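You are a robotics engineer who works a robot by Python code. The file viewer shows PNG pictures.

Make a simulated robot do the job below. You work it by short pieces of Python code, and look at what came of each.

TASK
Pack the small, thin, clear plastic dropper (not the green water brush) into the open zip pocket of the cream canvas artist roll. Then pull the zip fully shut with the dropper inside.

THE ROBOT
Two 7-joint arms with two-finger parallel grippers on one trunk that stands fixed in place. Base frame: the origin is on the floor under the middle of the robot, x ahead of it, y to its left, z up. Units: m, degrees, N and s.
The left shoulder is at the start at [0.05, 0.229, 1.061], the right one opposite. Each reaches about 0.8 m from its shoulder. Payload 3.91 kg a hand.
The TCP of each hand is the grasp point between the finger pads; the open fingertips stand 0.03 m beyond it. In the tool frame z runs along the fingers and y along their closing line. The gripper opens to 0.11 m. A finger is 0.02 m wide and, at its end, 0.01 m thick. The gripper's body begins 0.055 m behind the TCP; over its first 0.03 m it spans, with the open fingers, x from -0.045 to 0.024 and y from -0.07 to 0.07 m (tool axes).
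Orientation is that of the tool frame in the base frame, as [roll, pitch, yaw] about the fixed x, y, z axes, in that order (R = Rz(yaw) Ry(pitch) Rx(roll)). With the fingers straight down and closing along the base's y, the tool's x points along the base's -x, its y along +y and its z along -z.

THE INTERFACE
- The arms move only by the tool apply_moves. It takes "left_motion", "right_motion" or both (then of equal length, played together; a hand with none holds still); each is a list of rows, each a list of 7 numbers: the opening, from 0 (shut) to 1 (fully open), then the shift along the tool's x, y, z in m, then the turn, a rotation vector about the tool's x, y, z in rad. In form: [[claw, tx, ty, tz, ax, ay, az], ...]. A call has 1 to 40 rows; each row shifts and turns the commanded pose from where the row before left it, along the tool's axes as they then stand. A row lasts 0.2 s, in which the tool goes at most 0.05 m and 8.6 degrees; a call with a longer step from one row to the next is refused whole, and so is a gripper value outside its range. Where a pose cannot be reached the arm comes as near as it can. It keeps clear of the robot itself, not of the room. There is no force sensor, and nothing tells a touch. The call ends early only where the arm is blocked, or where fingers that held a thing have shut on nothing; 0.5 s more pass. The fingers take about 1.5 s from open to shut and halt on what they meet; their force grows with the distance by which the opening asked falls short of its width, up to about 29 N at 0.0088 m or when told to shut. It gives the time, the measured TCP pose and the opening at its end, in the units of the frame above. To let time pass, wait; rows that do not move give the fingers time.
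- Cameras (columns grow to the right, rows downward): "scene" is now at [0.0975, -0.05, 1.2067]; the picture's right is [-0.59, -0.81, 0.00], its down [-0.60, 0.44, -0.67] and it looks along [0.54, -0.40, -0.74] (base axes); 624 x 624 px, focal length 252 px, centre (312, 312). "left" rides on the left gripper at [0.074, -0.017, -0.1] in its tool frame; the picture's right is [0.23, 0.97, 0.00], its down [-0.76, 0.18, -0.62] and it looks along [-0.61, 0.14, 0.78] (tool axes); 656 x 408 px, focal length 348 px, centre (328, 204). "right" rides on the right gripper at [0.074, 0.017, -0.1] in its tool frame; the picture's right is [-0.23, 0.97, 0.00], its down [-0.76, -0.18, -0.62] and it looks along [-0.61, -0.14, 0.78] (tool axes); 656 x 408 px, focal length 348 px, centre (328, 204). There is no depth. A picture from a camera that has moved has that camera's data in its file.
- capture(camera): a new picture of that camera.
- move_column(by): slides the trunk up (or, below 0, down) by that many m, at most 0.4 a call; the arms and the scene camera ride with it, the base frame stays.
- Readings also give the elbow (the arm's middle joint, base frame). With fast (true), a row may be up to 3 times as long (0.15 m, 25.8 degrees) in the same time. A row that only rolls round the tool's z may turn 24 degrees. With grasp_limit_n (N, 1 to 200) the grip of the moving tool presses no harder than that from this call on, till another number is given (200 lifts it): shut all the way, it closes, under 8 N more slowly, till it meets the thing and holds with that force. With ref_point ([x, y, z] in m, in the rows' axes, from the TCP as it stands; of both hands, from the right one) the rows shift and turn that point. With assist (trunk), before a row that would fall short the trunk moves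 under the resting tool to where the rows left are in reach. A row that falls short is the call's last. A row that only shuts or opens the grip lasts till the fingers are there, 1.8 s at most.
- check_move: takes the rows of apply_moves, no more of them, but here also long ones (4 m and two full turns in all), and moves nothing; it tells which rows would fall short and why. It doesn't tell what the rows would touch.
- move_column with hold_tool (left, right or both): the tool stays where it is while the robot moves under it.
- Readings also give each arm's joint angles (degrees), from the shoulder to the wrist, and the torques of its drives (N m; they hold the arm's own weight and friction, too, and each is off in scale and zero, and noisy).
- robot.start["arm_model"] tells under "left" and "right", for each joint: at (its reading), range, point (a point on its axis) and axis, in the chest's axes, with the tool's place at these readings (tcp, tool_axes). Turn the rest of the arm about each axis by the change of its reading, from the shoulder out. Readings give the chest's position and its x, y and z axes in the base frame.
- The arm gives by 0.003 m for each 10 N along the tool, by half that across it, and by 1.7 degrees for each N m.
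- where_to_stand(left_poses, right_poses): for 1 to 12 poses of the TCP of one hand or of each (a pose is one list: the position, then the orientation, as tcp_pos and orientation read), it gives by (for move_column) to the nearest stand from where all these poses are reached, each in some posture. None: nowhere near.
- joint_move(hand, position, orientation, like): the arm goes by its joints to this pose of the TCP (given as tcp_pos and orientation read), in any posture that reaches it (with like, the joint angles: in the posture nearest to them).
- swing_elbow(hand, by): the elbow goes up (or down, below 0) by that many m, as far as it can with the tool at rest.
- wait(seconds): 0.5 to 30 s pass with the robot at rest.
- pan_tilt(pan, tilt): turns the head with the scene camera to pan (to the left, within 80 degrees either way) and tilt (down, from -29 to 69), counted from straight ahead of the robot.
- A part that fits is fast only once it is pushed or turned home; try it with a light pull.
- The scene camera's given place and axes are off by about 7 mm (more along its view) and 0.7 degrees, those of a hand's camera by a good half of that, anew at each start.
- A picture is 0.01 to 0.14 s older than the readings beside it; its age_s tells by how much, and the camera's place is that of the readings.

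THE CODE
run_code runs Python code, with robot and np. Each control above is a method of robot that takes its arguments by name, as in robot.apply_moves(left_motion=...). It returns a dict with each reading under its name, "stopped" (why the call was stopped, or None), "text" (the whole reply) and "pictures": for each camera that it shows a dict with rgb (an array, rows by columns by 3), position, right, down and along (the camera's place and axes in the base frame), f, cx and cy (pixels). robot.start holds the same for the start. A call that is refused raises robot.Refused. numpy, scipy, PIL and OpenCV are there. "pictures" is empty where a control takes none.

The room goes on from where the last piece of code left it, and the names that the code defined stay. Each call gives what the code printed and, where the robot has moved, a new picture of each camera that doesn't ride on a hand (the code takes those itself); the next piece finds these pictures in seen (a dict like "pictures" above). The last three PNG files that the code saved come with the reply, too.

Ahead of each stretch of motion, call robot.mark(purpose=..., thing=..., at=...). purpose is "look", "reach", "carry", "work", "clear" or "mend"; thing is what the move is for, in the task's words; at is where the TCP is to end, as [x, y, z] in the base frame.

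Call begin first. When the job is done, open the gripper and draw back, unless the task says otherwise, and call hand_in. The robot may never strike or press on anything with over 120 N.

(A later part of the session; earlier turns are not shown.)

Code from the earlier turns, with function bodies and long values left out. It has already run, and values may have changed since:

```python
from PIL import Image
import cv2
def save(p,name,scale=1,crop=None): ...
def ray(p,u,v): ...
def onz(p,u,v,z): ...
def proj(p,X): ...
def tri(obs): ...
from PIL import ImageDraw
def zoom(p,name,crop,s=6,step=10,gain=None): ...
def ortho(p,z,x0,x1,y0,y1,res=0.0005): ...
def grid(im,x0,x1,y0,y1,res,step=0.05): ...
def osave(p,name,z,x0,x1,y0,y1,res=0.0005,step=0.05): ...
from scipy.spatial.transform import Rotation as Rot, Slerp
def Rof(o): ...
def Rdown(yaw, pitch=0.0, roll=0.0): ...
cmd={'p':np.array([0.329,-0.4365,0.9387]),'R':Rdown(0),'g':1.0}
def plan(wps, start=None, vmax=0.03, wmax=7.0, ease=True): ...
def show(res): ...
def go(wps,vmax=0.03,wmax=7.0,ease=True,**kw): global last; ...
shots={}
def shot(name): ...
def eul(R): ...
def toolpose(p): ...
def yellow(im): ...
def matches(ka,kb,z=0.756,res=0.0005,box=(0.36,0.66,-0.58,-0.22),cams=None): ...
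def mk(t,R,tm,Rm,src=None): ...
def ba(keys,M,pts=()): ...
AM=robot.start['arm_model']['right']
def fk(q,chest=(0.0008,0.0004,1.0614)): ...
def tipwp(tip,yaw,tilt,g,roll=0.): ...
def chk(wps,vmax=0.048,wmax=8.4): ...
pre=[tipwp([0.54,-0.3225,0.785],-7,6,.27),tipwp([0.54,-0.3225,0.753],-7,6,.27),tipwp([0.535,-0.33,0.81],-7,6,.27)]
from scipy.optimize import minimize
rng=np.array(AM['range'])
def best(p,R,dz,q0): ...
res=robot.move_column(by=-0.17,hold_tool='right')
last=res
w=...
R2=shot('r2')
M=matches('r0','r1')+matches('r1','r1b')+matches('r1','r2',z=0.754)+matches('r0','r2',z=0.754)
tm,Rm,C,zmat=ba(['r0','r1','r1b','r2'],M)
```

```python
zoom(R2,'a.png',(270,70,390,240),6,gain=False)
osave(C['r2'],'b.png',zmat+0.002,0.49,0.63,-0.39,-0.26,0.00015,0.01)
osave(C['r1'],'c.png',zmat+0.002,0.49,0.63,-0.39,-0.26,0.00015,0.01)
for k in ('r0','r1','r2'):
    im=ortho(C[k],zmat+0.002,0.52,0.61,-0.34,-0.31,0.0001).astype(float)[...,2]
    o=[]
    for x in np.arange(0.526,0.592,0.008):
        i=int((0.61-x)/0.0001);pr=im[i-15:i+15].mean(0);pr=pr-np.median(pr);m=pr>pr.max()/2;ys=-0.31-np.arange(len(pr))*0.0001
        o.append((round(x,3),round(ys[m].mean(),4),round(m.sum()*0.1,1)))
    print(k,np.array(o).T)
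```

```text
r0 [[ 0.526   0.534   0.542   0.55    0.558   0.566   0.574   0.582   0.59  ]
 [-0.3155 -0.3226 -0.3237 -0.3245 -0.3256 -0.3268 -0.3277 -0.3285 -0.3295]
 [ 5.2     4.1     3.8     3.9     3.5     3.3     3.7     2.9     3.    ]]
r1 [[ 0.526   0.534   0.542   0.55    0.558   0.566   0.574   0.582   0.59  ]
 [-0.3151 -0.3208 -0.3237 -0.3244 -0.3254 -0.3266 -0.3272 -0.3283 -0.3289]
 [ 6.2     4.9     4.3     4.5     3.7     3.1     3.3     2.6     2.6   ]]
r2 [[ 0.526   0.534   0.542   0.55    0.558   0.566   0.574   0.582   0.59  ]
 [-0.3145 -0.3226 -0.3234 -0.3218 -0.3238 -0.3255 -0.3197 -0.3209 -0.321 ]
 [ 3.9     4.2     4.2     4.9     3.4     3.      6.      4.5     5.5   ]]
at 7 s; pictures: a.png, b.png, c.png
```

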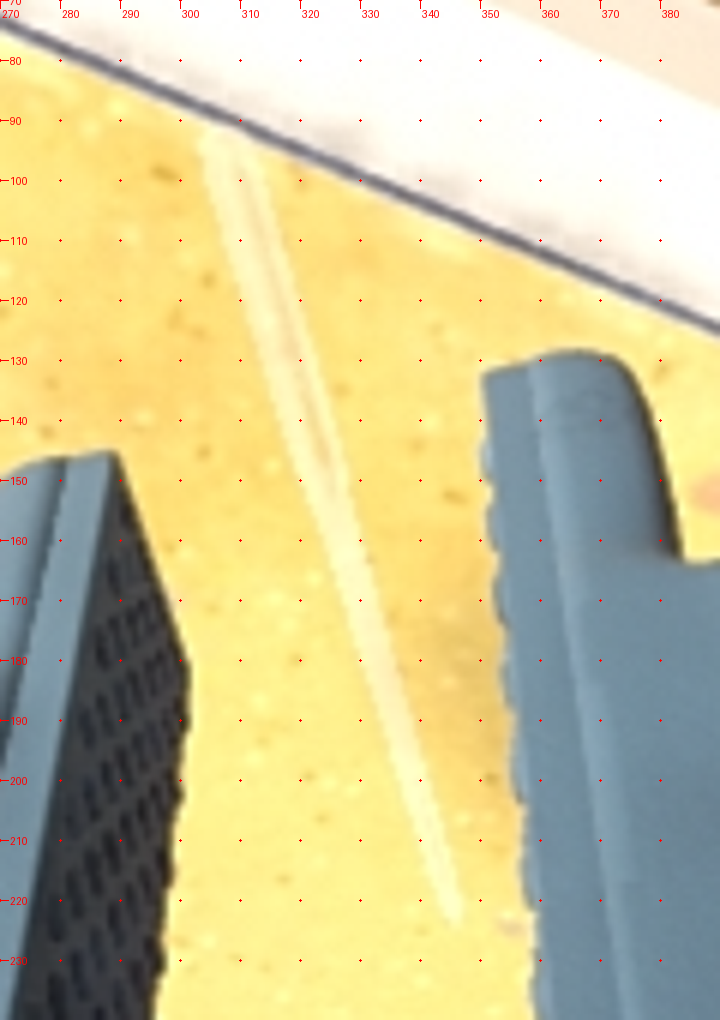

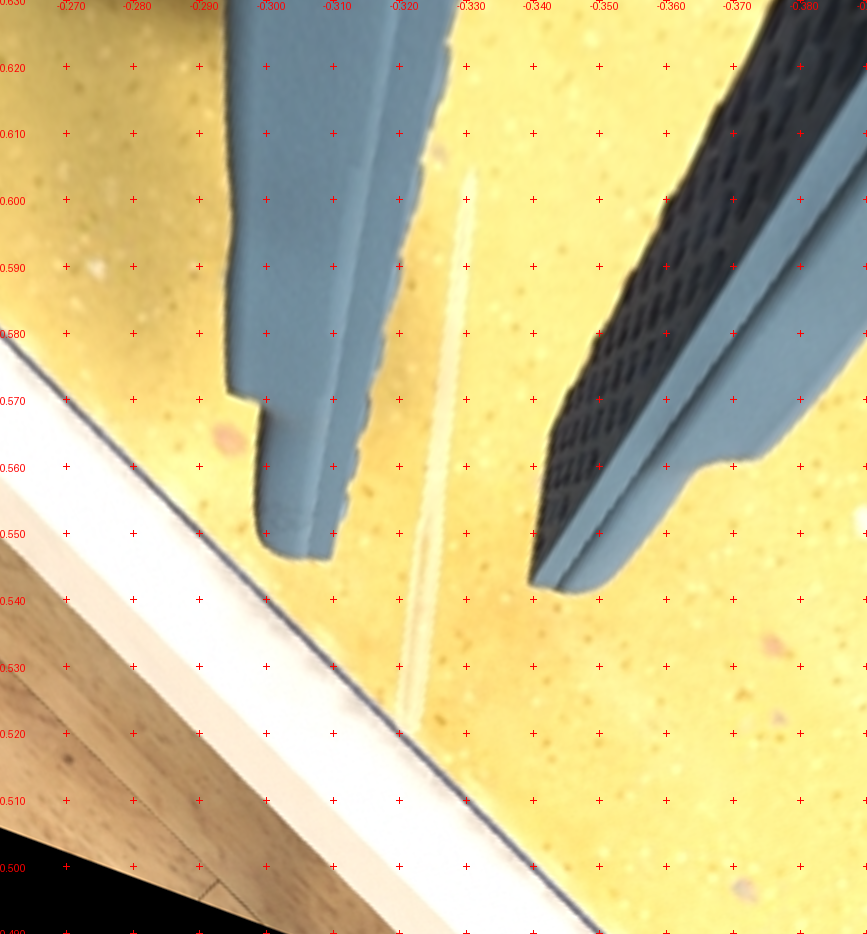

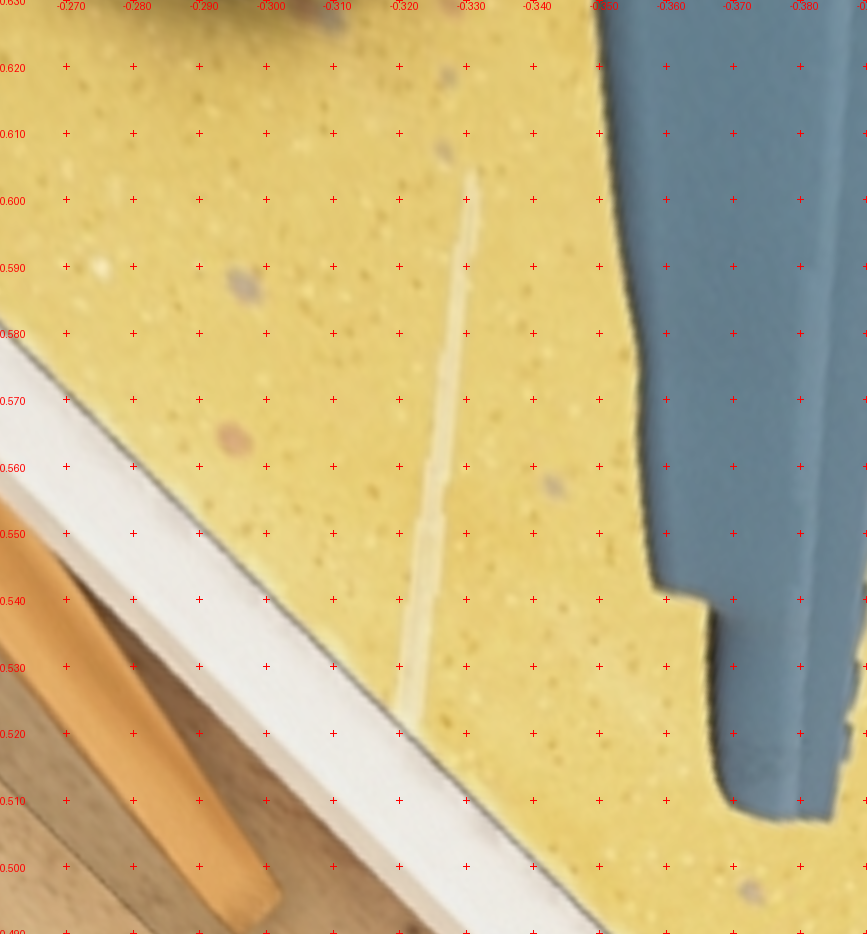

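```python
def resync(c):
    cmd['p']=c['t'].copy(); cmd['R']=c['R'].copy()
def cam(k):
    t,R=toolpose(shots[k]); return mk(t,R,tm,Rm,shots[k])
def tipof(c): return c['t']+0.03*c['R'][:,2]
resync(C['r2'])
go([tipwp([0.542,-0.3235,0.7530],-6.7,2,.15)],vmax=0.008)
R3=shot('r3'); save(R3,'r3.png',2)
C['r3']=cam('r3')
M=sum([matches(a,b,z=zmat,cams=C) for a,b in [('r0','r1'),('r1','r2'),('r0','r2'),('r2','r3'),('r1','r3')]],[])
tm,Rm,C,zmat=ba(['r0','r1','r2','r3'],M)
for k in C: print(k,np.round(C[k]['t'],4),np.round(eul(C[k]['R']),2),np.round(tipof(C[k]),4))
osave(C['r3'],'b.png',zmat+0.002,0.49,0.63,-0.39,-0.26,0.00015,0.01)
```

```text
t 7.8 stopped None pos [0.5404, -0.3262, 0.7836] ori [-180.0, 2.1, 173.3] open 0.017
  cmd [ 0.541  -0.3234  0.783 ] [180.    2.  173.3] q [-51.7, 140.1, 40.9, 78.2, 122.1, -74.9, 28.6] tau [12.98, 2.06, 5.49, -2.57, -0.08, -0.1, 0.1] chest [0.0005, -0.0013, 0.8913]
mount dt mm [-0.26  1.69  1.77] [0.35 0.22 0.73] rot [ 0.26 -0.05 -0.16] z 0.7523 +- 0.0008 finger [-0.45  0.78 -0.14]
rms [0.5, 0.57, 0.99] 157
r0 [ 0.329  -0.4363  0.9388] [ 1.7999e+02 -6.0000e-02 -1.8000e+02] [ 0.329  -0.4363  0.9088]
r1 [ 0.4659 -0.3958  0.8809] [1.7993e+02 7.0000e-02 1.7590e+02] [ 0.466  -0.3958  0.8509]
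r2 [ 0.5388 -0.3212  0.8041] [179.94   4.89 172.92] [ 0.5413 -0.3214  0.7742]
r3 [ 0.5404 -0.3253  0.7841] [-179.96    2.13  173.43] [ 0.5415 -0.3255  0.7542]
at 8 s; pictures: scene, r3.png, b.png
```

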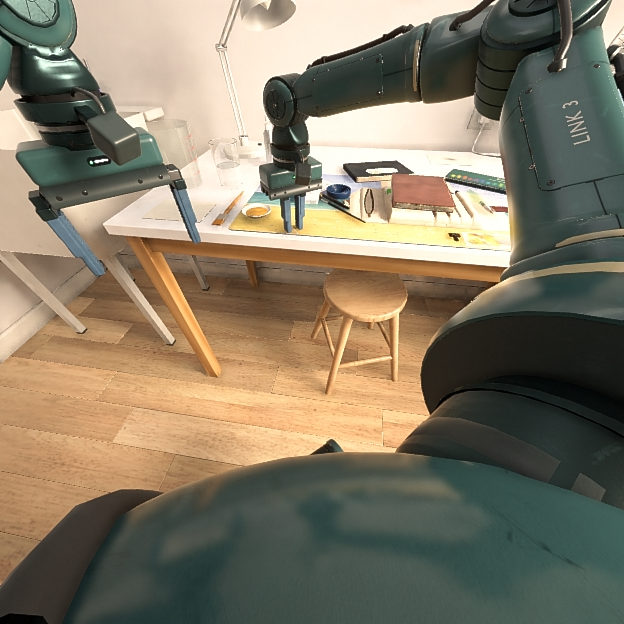

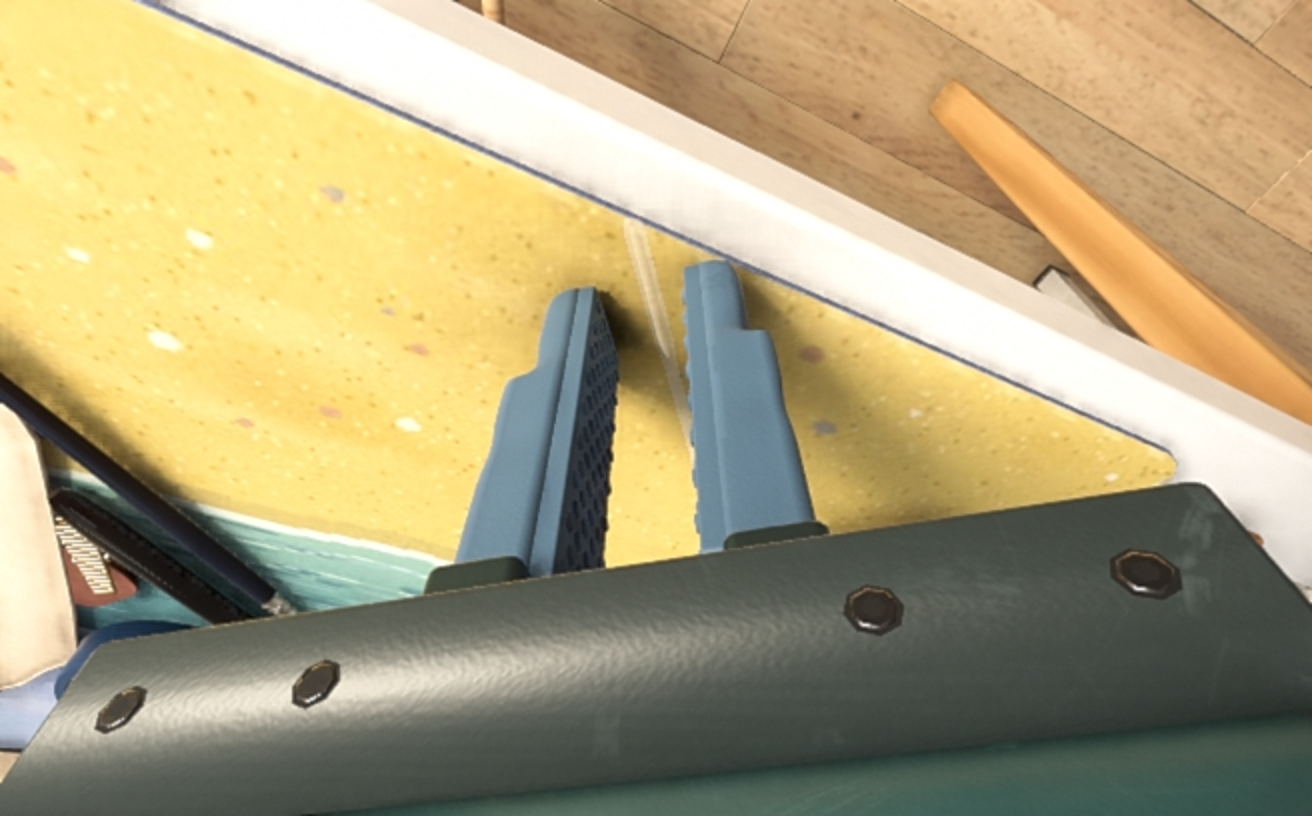

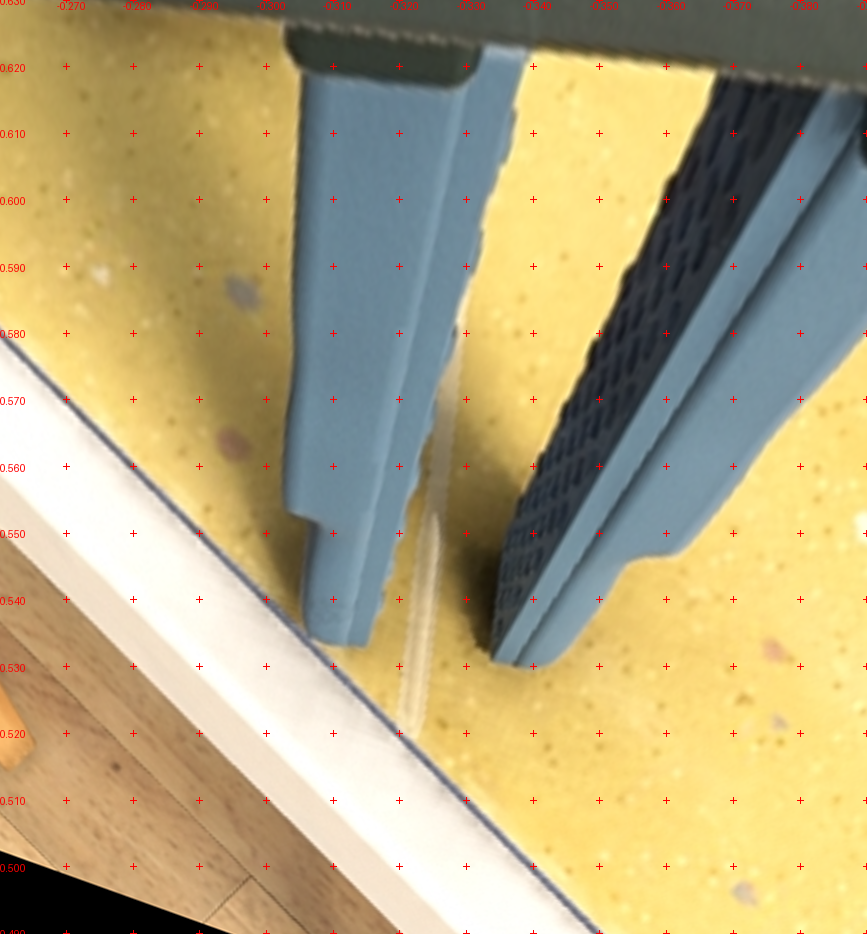

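```python
resync(C['r3'])
go([tipwp([0.5415,-0.3240,0.7519],-6.6,2,.15)],vmax=0.008)
res=robot.apply_moves(right_motion=[[0,0,0,0,0,0,0]],grasp_limit_n=10); cmd['g']=0.; last=res; show(res)
R4=shot('r4'); zoom(R4,'a.png',(260,80,400,260),5)
```

```text
t 8.2 stopped None pos [0.5401, -0.3242, 0.7834] ori [-179.8, 2.2, 173.3] open 0.0167
  cmd [ 0.5405 -0.3239  0.7819] [180.    2.  173.4] q [-51.8, 140.1, 40.9, 78.4, 122.1, -74.7, 28.8] tau [12.07, 3.53, 5.74, -1.86, 0.27, -0.15, 0.13] chest [0.0004, -0.0013, 0.8913]
t 9.9 stopped None pos [0.5392, -0.3231, 0.7835] ori [-179.9, 2.3, 173.3] open 0.003
  cmd [ 0.5405 -0.3239  0.7819] [180.    2.  173.4] q [-51.6, 140.1, 40.9, 78.7, 122.0, -74.6, 29.0] tau [12.09, 1.48, 4.37, -2.12, -0.14, -0.42, 0.09] chest [0.0004, -0.0012, 0.8913]
at 10 s; pictures: scene, a.png
```

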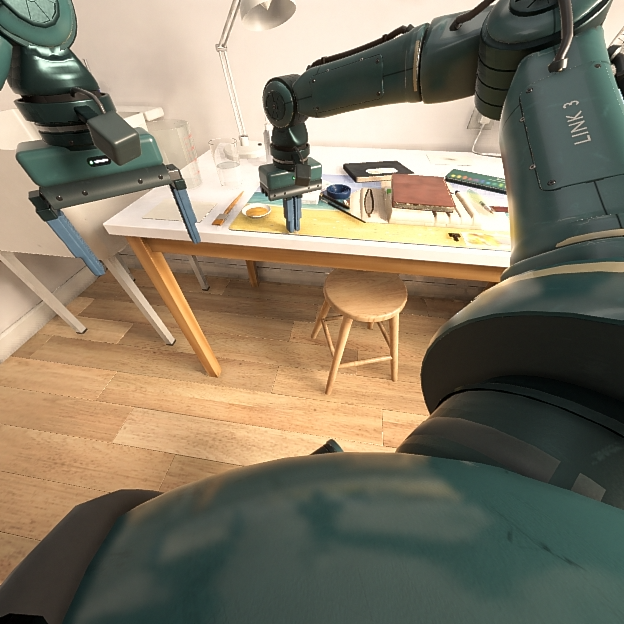

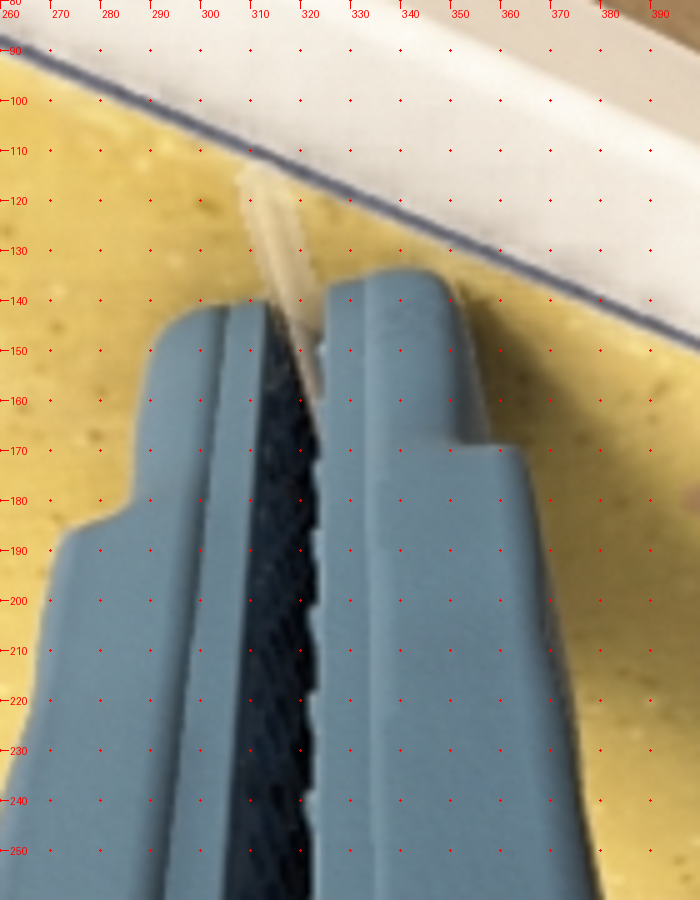

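```python
C['r4']=cam('r4'); resync(C['r4'])
robot.mark(purpose='carry',thing='clear plastic dropper',at=[0.517,-0.535,0.793])
go([tipwp([0.540,-0.324,0.775],-6.7,2,0),tipwp([0.535,-0.35,0.802],-12,2,0),tipwp([0.522,-0.475,0.80],-38,1,0)],vmax=0.025)
R5=shot('r5'); save(R5,'r5.png',2); C['r5']=cam('r5')
zoom(R5,'a.png',(140,90,380,300),5)
```

```text
t 12.1 stopped None pos [0.5217, -0.4732, 0.8273] ori [-179.7, 0.8, 142.0] open 0.003
  cmd [ 0.5216 -0.4747  0.83  ] [180.   1. 142.] q [-46.8, 132.4, 34.0, 62.2, 123.3, -85.6, 37.3] tau [12.95, 6.0, 4.92, -2.62, -0.12, -0.19, 0.18] chest [0.0005, -0.0013, 0.8913]
at 12 s; pictures: scene, r5.png, a.png
```

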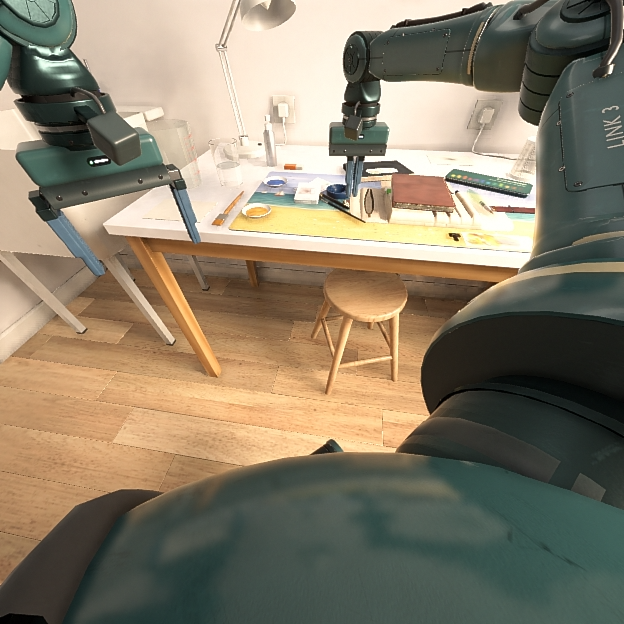

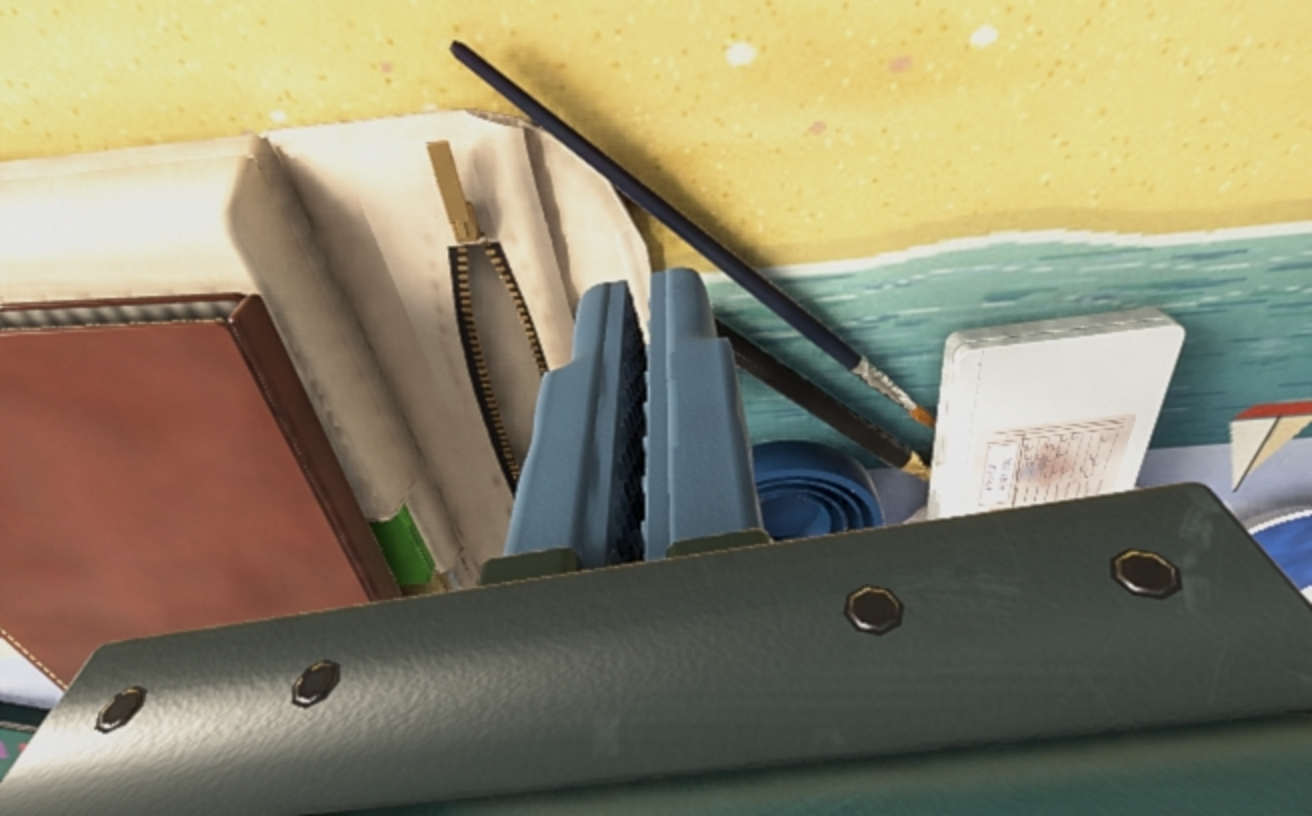

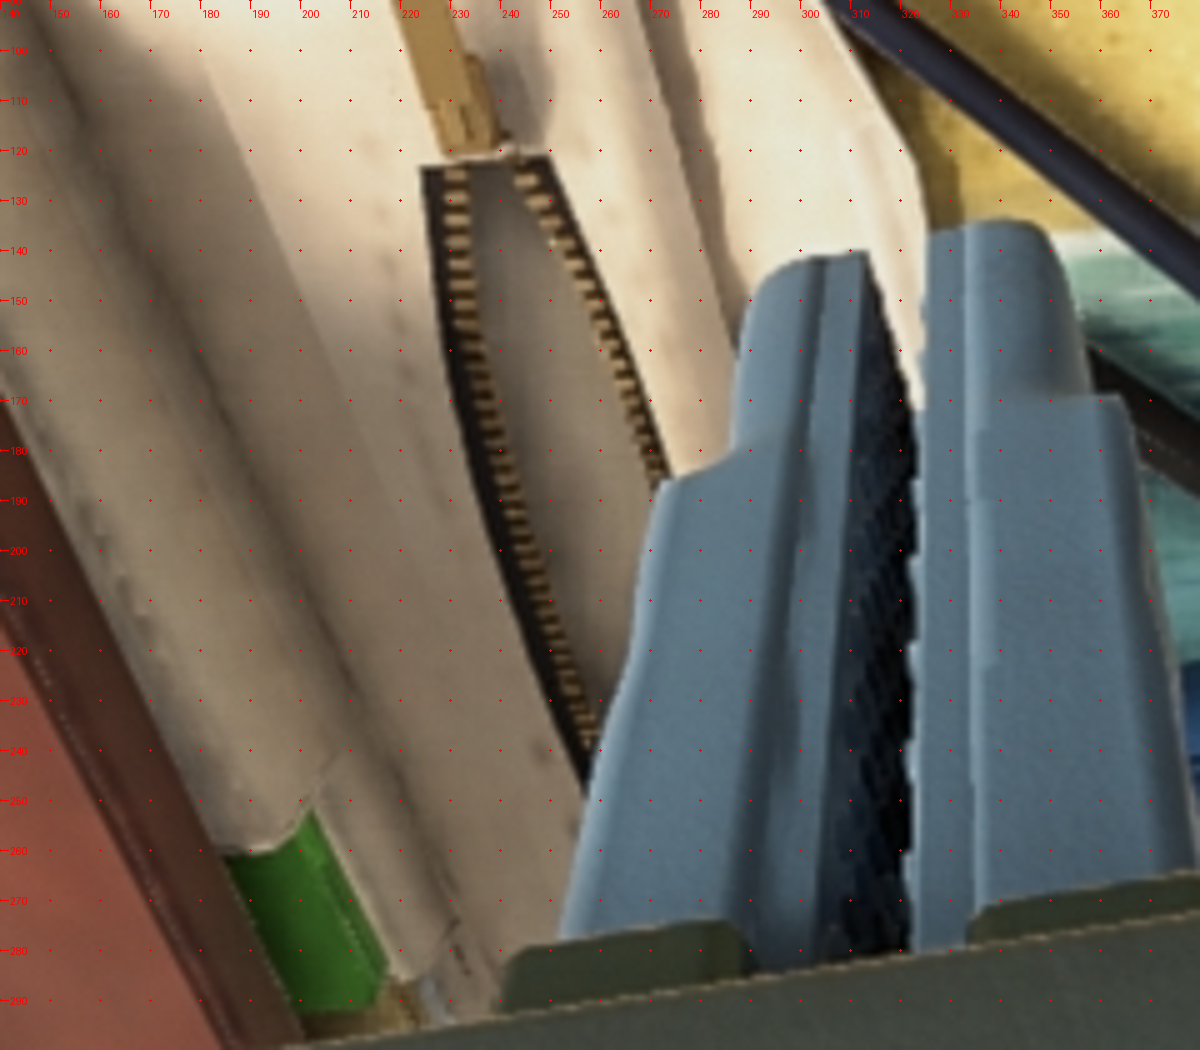

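```python
M=sum([matches(a,b,z=zmat,cams=C) for a,b in [('r0','r1'),('r1','r2'),('r0','r2'),('r2','r3'),('r1','r3'),('r1','r5'),('r0','r5'),('r2','r5')]],[])
pts={'tabL':[('r0',309.3,208.3),('r1',196.7,125.6)],'tapeL':[('r0',293,221.5),('r1',182.6,152),('r5',224,123.2)],'tapeR':[('r0',303.6,226.3),('r1',201.3,159.8),('r5',249.7,120.8)]}
tm,Rm,C,zmat=ba(['r0','r1','r2','r3','r5'],M,[pts['tapeL'],pts['tapeR']])
for n,ob in pts.items(): print(n,tri([(C[k],u,v) for k,u,v in ob]))
print(C['r5']['t'])
zoom(R5,'a.png',(195,55,340,165),9)
zoom(seen['scene'],'b.png',(240,160,410,250),7)
ims=[np.asarray(grid(ortho(C[k],0.76,0.45,0.62,-0.64,-0.47,0.0003),0.45,0.62,-0.64,-0.47,0.0003,0.02)) for k in ('r0','r1','r5')]
Image.fromarray(np.hstack(ims)).save('c.png')
```

```text
mount dt mm [-0.2   1.65  1.64] [0.33 0.2  0.69] rot [ 0.27 -0.03 -0.13] z 0.7523 +- 0.0008 finger [-0.44  0.82 -0.13]
rms [0.48, 0.57, 0.92, 0.24] 178
tabL (array([ 0.46590873, -0.48657583,  0.76359759]), [array([ 0., -0.]), array([-0.,  0.])])
tapeL (array([ 0.48280158, -0.5092861 ,  0.75908898]), [array([-0.1, -0. ]), array([0.3, 0.1]), array([-0.3,  0. ])])
tapeR (array([ 0.49276273, -0.50030964,  0.75816444]), [array([ 0.1, -0. ]), array([ 0.1, -0.1]), array([-0.1,  0.4])])
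[ 0.52174637 -0.47329076  0.82815132]
at 12 s; pictures: a.png, b.png, c.png
```

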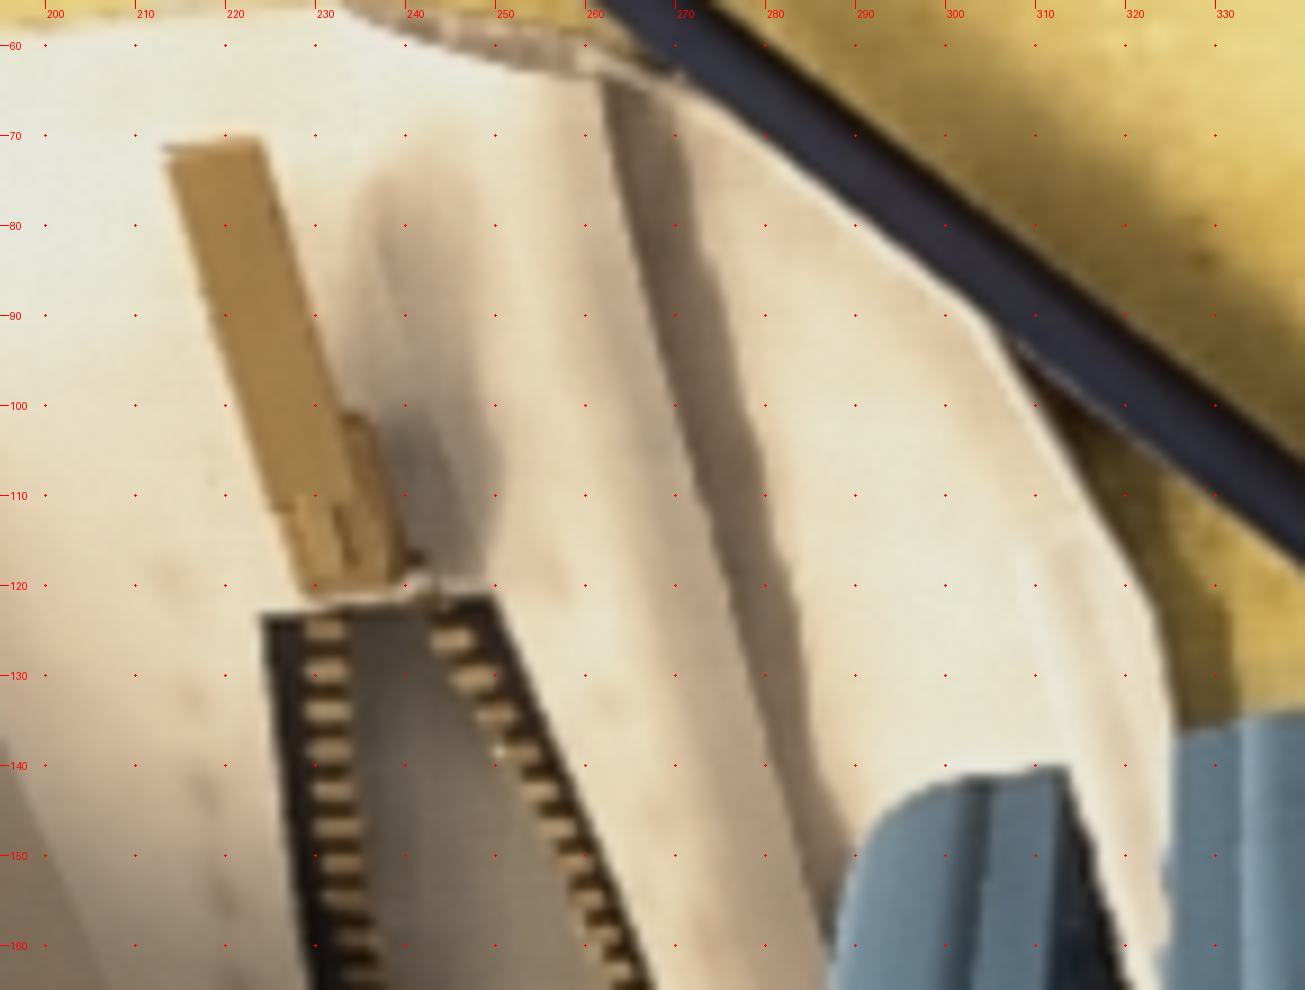

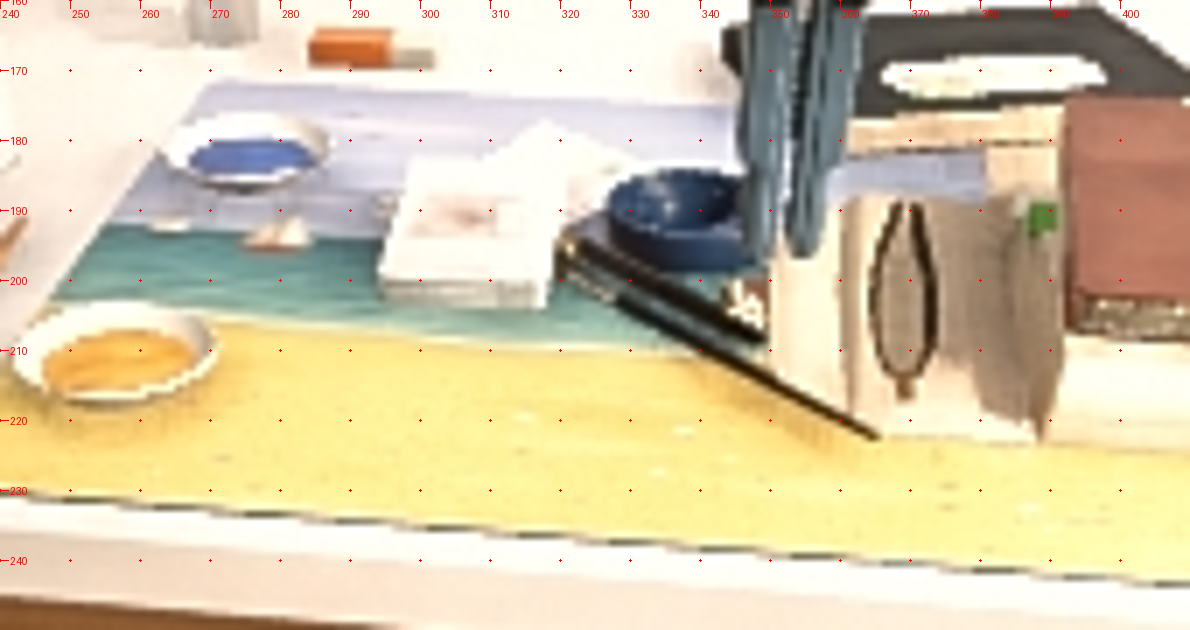

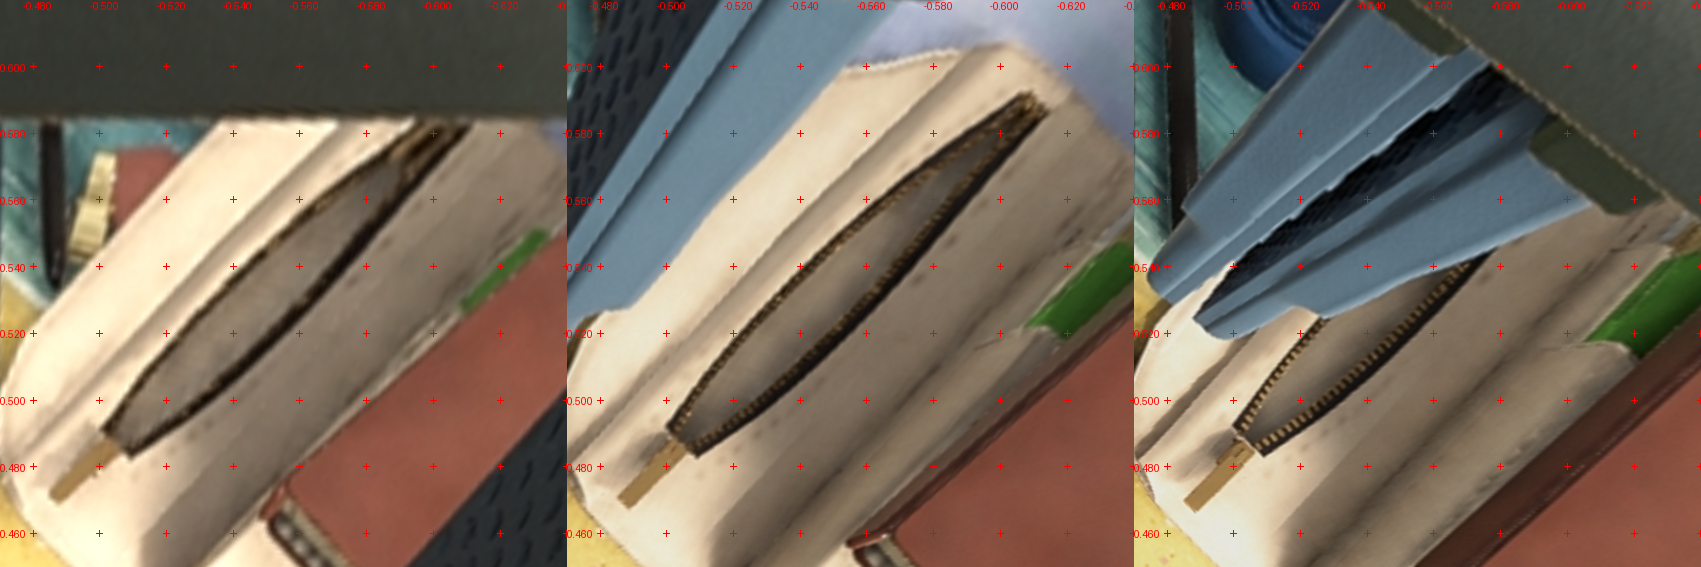

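```python
O=np.array([0.4878,-0.5048,0.]);hd=-45.5
def zaxes():
    return np.array([np.cos(np.radians(hd)),np.sin(np.radians(hd)),0]),np.array([-np.sin(np.radians(hd)),np.cos(np.radians(hd)),0])
def Z(s,n,z):
    es,en=zaxes(); return O+s*es+n*en+[0,0,z]
def toZ(X):
    es,en=zaxes(); d=np.array(X)-O; return np.round([d@es,d@en,d[2]],4)
def zortho(c,z,s0=-0.04,s1=0.17,n=0.035,res=0.0002,draw=True):
    es,en=zaxes()
    N,S=np.meshgrid(np.arange(n,-n,-res),np.arange(s1,s0,-res))
    P=O+S[...,None]*es+N[...,None]*en+[0,0,z]
    uv=proj(c,P).astype(np.float32)
    im=cv2.remap(c['rgb'].astype(np.uint8),uv[...,0]-0.5,uv[...,1]-0.5,cv2.INTER_CUBIC)
    if not draw: return im
    im=Image.fromarray(im);d=ImageDraw.Draw(im)
    for s in np.arange(np.ceil(s0*100)/100,s1,0.01):
        d.text((0,(s1-s)/res-5),'%d'%round(s*1000),fill=(255,0,0))
        for m in np.arange(-np.floor(n*100)/100,n,0.01):
            a,b=(n-m)/res,(s1-s)/res; col=(0,90,255) if abs(m)<1e-6 else (255,0,0)
            d.line([(a-2,b),(a+2,b)],fill=col);d.line([(a,b-2),(a,b+2)],fill=col)
    return np.asarray(im)
Image.fromarray(np.hstack([zortho(C[k],0.76) for k in ('r0','r1','r5')])).save('a.png')
# outer tape edges
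es,en=zaxes()
for s in np.arange(0.005,0.14,0.012):
    row=[]
    for side in (1,-1):
        A=[];b=[]
        for k in ('r0','r1'):
            ns=side*np.arange(0,0.025,0.0001)
            P=np.array([[Z(s+ds,n,0.76) for n in ns] for ds in np.linspace(-.002,.002,9)])
            uv=proj(C[k],P).astype(np.float32)
            pr=cv2.remap(C[k]['rgb'][...,1].astype(np.float32),uv[...,0]-.5,uv[...,1]-.5,cv2.INTER_LINEAR).mean(0)
            i=pr.argmin(); th=(pr[i]+pr[min(i+45,len(pr)-1)])/2; j=i+np.argmax(pr[i:]>th)
            cz=toZ(C[k]['position']); sl=(cz[1]-ns[j])/(cz[2]-0.76)
            A.append([1,-sl]);b.append(ns[j])
        x=np.linalg.solve(A,b); row+=[round(x[0]*1e3,1),round(0.76+x[1],4)]
    print(round(s,3),row)
for n,ob in {'tabL':[('r0',309.3,208.3),('r1',196.7,125.6),('r5',212.8,71.2)],'tabR':[('r0',313.3,210.3),('r1',204.3,129),('r5',223.7,70)],'sliderL':[('r0',296.3,223),('r1',187,154.3),('r5',228.7,121.3)]}.items():
    X,e=tri([(C[k],u,v) for k,u,v in ob]);print(n,toZ(X),e)
```

```text
0.005 [np.float64(7.8), np.float64(0.7575), np.float64(-7.8), np.float64(0.759)]
0.017 [np.float64(9.7), np.float64(0.7581), np.float64(-9.9), np.float64(0.759)]
0.029 [np.float64(10.8), np.float64(0.7573), np.float64(-11.4), np.float64(0.759)]
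0.041 [np.float64(11.6), np.float64(0.7579), np.float64(-12.1), np.float64(0.7588)]
0.053 [np.float64(11.9), np.float64(0.7573), np.float64(-12.3), np.float64(0.7588)]
0.065 [np.float64(12.0), np.float64(0.7575), np.float64(-12.3), np.float64(0.7588)]
0.077 [np.float64(11.8), np.float64(0.7573), np.float64(-11.8), np.float64(0.7586)]
0.089 [np.float64(11.2), np.float64(0.7577), np.float64(-11.1), np.float64(0.7588)]
0.101 [np.float64(10.2), np.float64(0.7577), np.float64(-10.0), np.float64(0.7592)]
0.113 [np.float64(8.7), np.float64(0.7571), np.float64(-9.0), np.float64(0.7588)]
0.125 [np.float64(6.0), np.float64(0.746), np.float64(-6.2), np.float64(0.7709)]
0.137 [np.float64(2.7), np.float64(0.772), np.float64(-7.5), np.float64(0.7582)]
tabL [-0.0281 -0.0028  0.7632] [array([-0.1, -0. ]), array([0.1, 0.2]), array([-0.1, -0.2])]
tabR [-0.0278  0.0022  0.7628] [array([ 0.1, -0.1]), array([-0.,  0.]), array([-0. ,  0.2])]
sliderL [-0.0017 -0.0033  0.761 ] [array([0. , 0.1]), array([ 0.3, -0.4]), array([-0.2,  0.5])]
at 12 s; pictures: a.png
```

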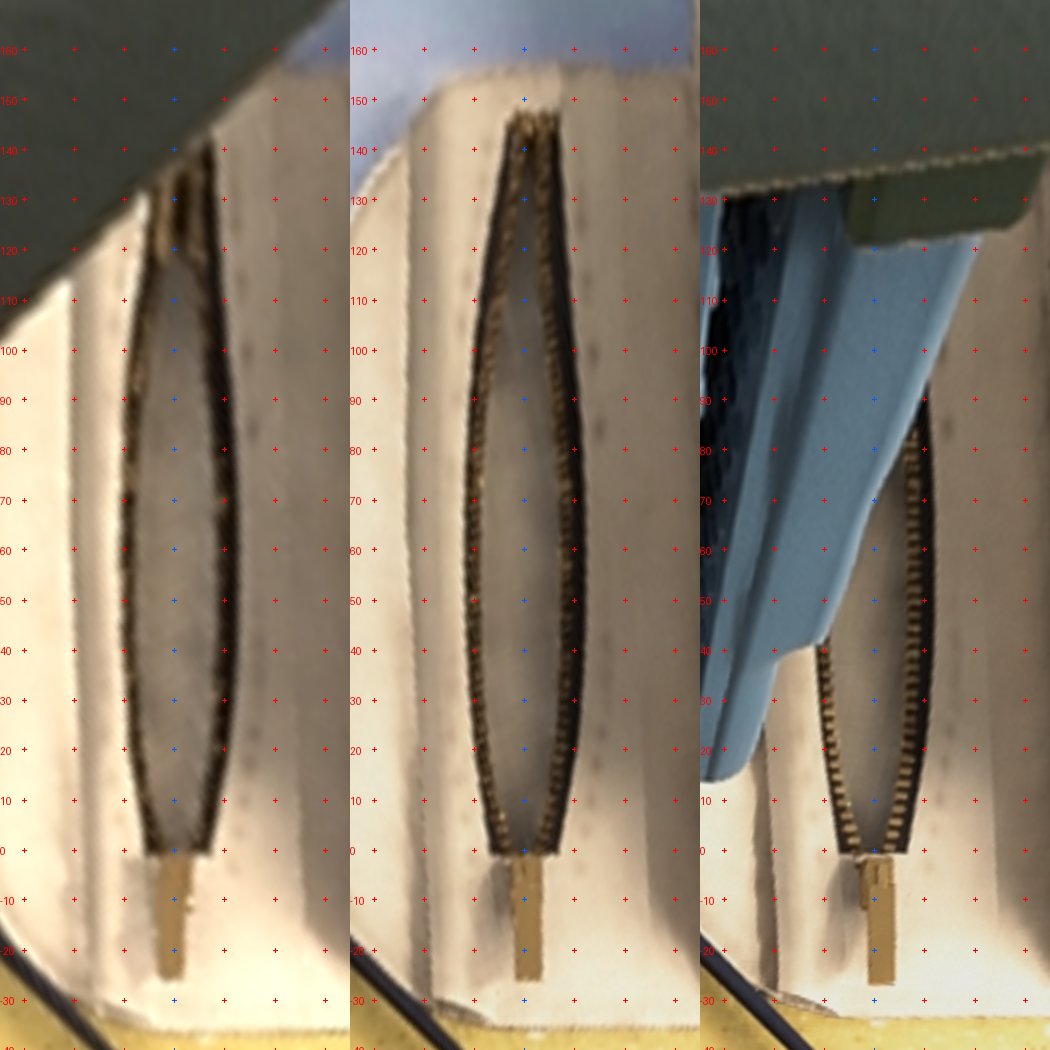

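```python
cmd['p']=np.array([0.5214,-0.4737,0.8285]); cmd['R']=C['r5']['R'].copy()
robot.mark(purpose='carry',thing='clear plastic dropper',at=[float(v) for v in Z(0.035,0,0.79)])
go([tipwp(Z(0.035,0.002,0.781),hd,0,0),tipwp(Z(0.035,0,0.766),hd,0,0)],vmax=0.018)
R6=shot('r6'); save(R6,'r6.png',2); C['r6']=cam('r6')
print(toZ(tipof(C['r6'])),eul(C['r6']['R']))
zoom(R6,'a.png',(250,20,400,190),6)
Image.fromarray(np.hstack([zortho(C['r6'],z) for z in (0.7587,0.763)])).save('b.png')
```

```text
t 13.7 stopped None pos [0.5132, -0.5293, 0.7972] ori [179.8, 0.1, 134.3] open 0.003
  cmd [ 0.5123 -0.5298  0.796 ] [-180.     0.   134.5] q [-51.2, 128.9, 32.5, 55.2, 123.6, -84.1, 36.1] tau [12.53, 5.49, 4.8, -2.35, -0.09, -0.14, 0.18] chest [0.0005, -0.0013, 0.8913]
[3.550e-02 1.000e-04 7.669e-01] [179.78833666461796, 0.13164986533348502, 134.3444747704401]
at 14 s; pictures: scene, r6.png, a.png, b.png
```

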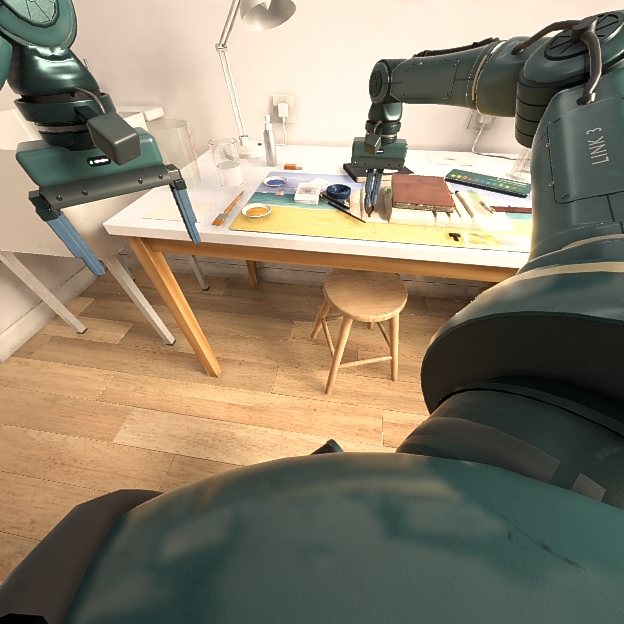

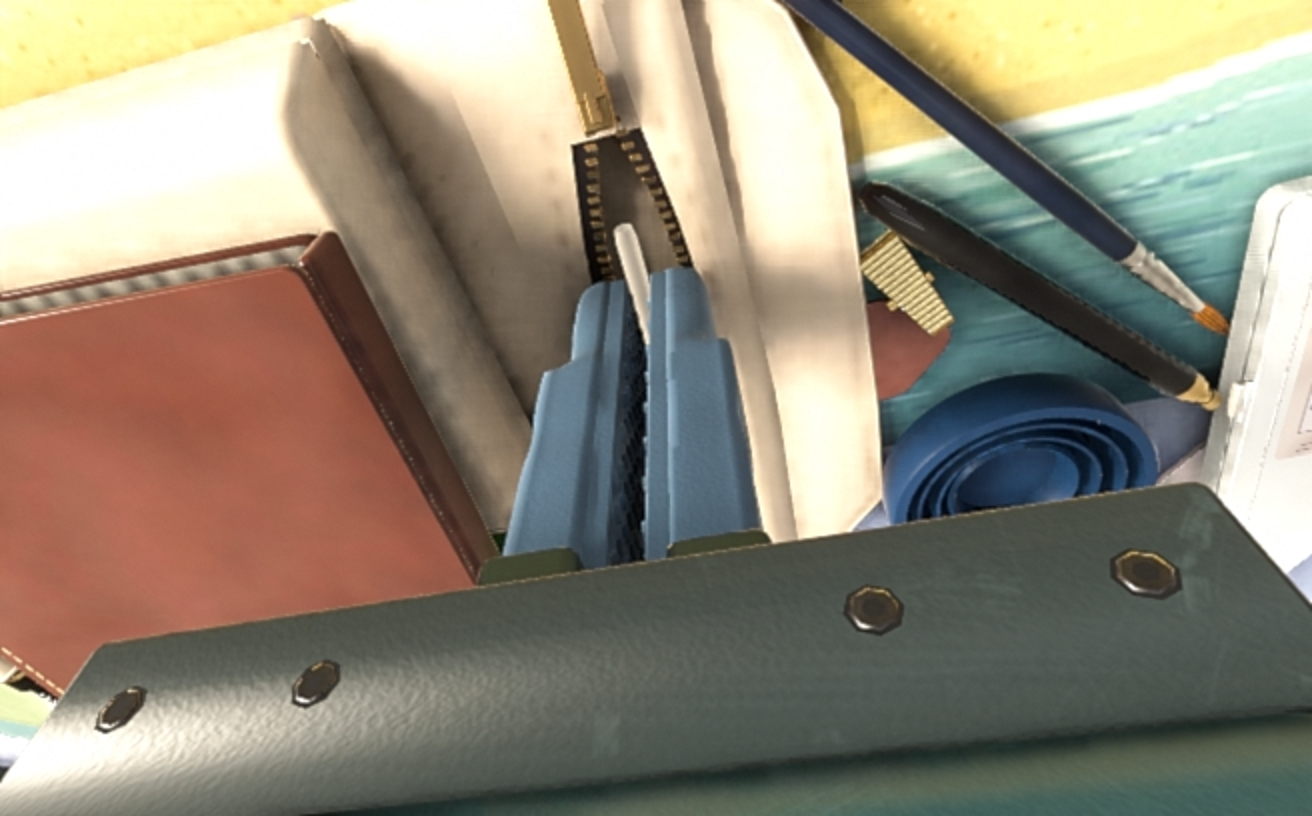

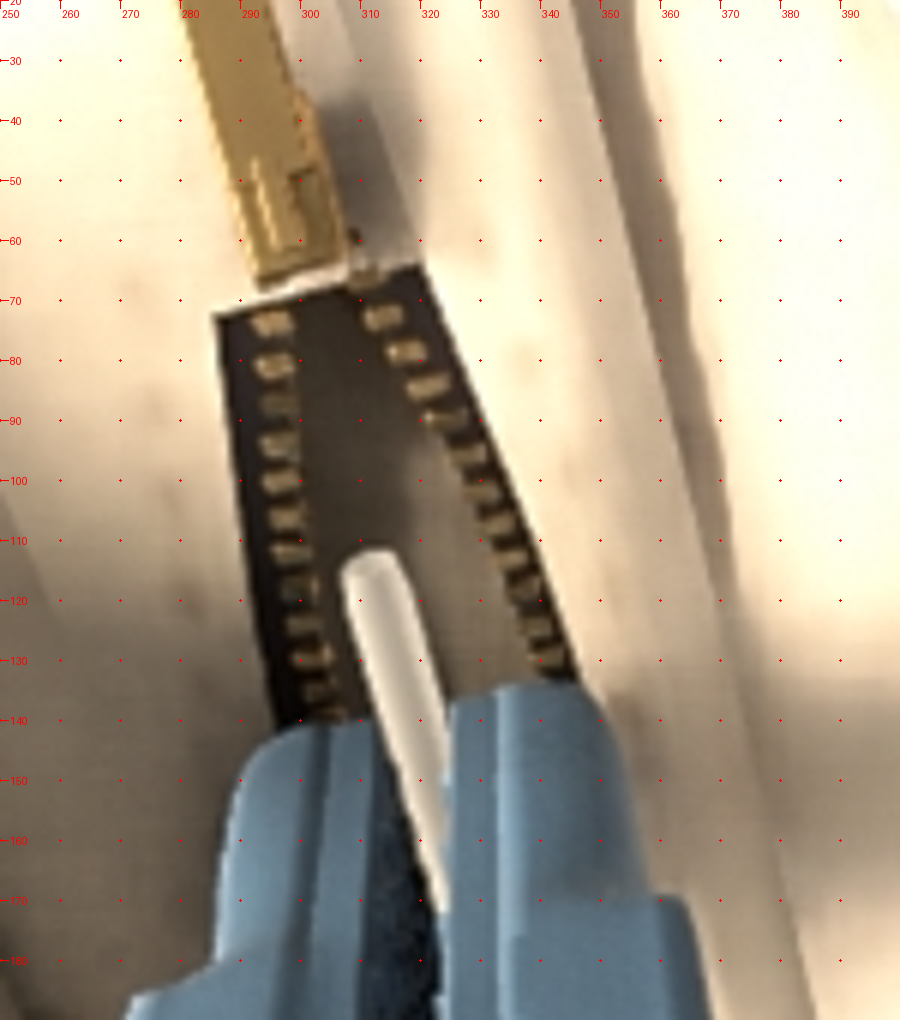

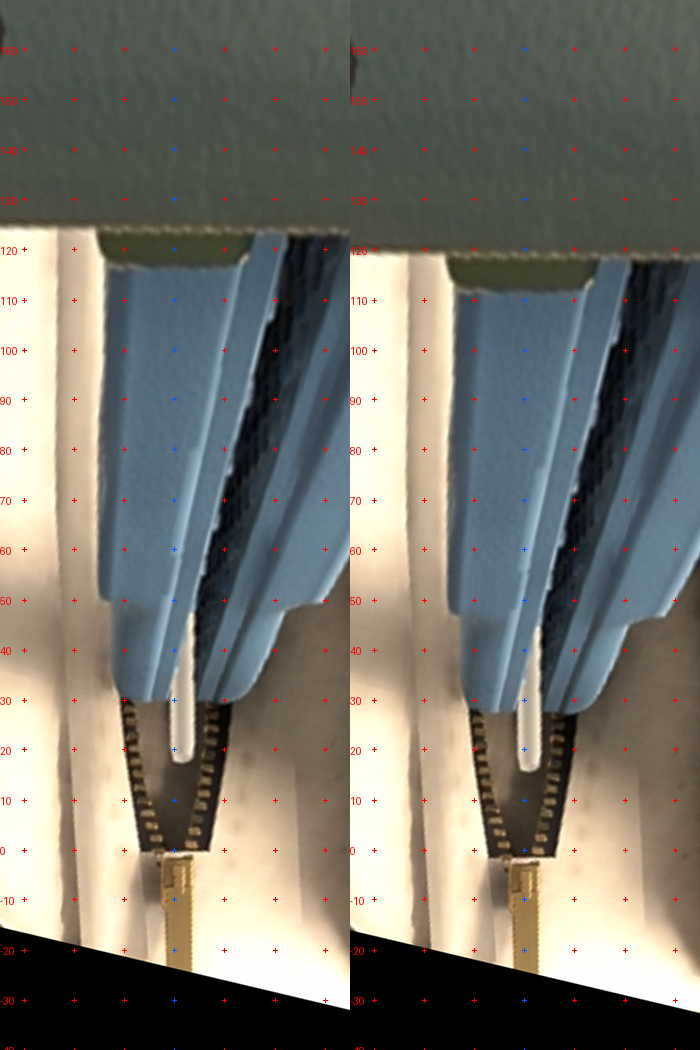

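```python
go([tipwp(Z(0.035,0,0.7595),hd,0,0)],vmax=0.005)
robot.mark(purpose='clear',thing='clear plastic dropper',at=[float(v) for v in Z(0.035,0,0.79)])
res=robot.apply_moves(right_motion=[[0.14,0,0,0,0,0,0]]); cmd['g']=0.14; last=res; show(res)
R7=shot('r7'); C['r7']=cam('r7')
print(toZ(tipof(C['r7'])),eul(C['r7']['R']))
zoom(R7,'a.png',(250,40,400,290),5)
Image.fromarray(np.hstack([zortho(C['r7'],z) for z in (0.756,0.7587)])).save('b.png')
```

```text
t 14.6 stopped None pos [0.5128, -0.5307, 0.7911] ori [179.8, 0.1, 134.3] open 0.003
  cmd [ 0.5123 -0.5298  0.7895] [-180.     0.   134.5] q [-51.7, 128.6, 32.5, 55.6, 123.5, -83.3, 36.2] tau [11.98, 5.23, 4.86, -2.53, -0.01, -0.11, 0.13] chest [0.0005, -0.0013, 0.8913]
t 15.2 stopped None pos [0.5128, -0.5307, 0.791] ori [179.8, 0.1, 134.3] open 0.0152
  cmd [ 0.5123 -0.5298  0.7895] [-180.     0.   134.5] q [-51.7, 128.6, 32.5, 55.6, 123.5, -83.3, 36.2] tau [12.15, 5.87, 4.84, -2.79, -0.01, -0.21, 0.1] chest [0.0005, -0.0013, 0.8913]
[ 3.540e-02 -5.000e-04  7.615e-01] [179.81723099196682, 0.08704846251394752, 134.32674645371966]
at 15 s; pictures: scene, a.png, b.png
```

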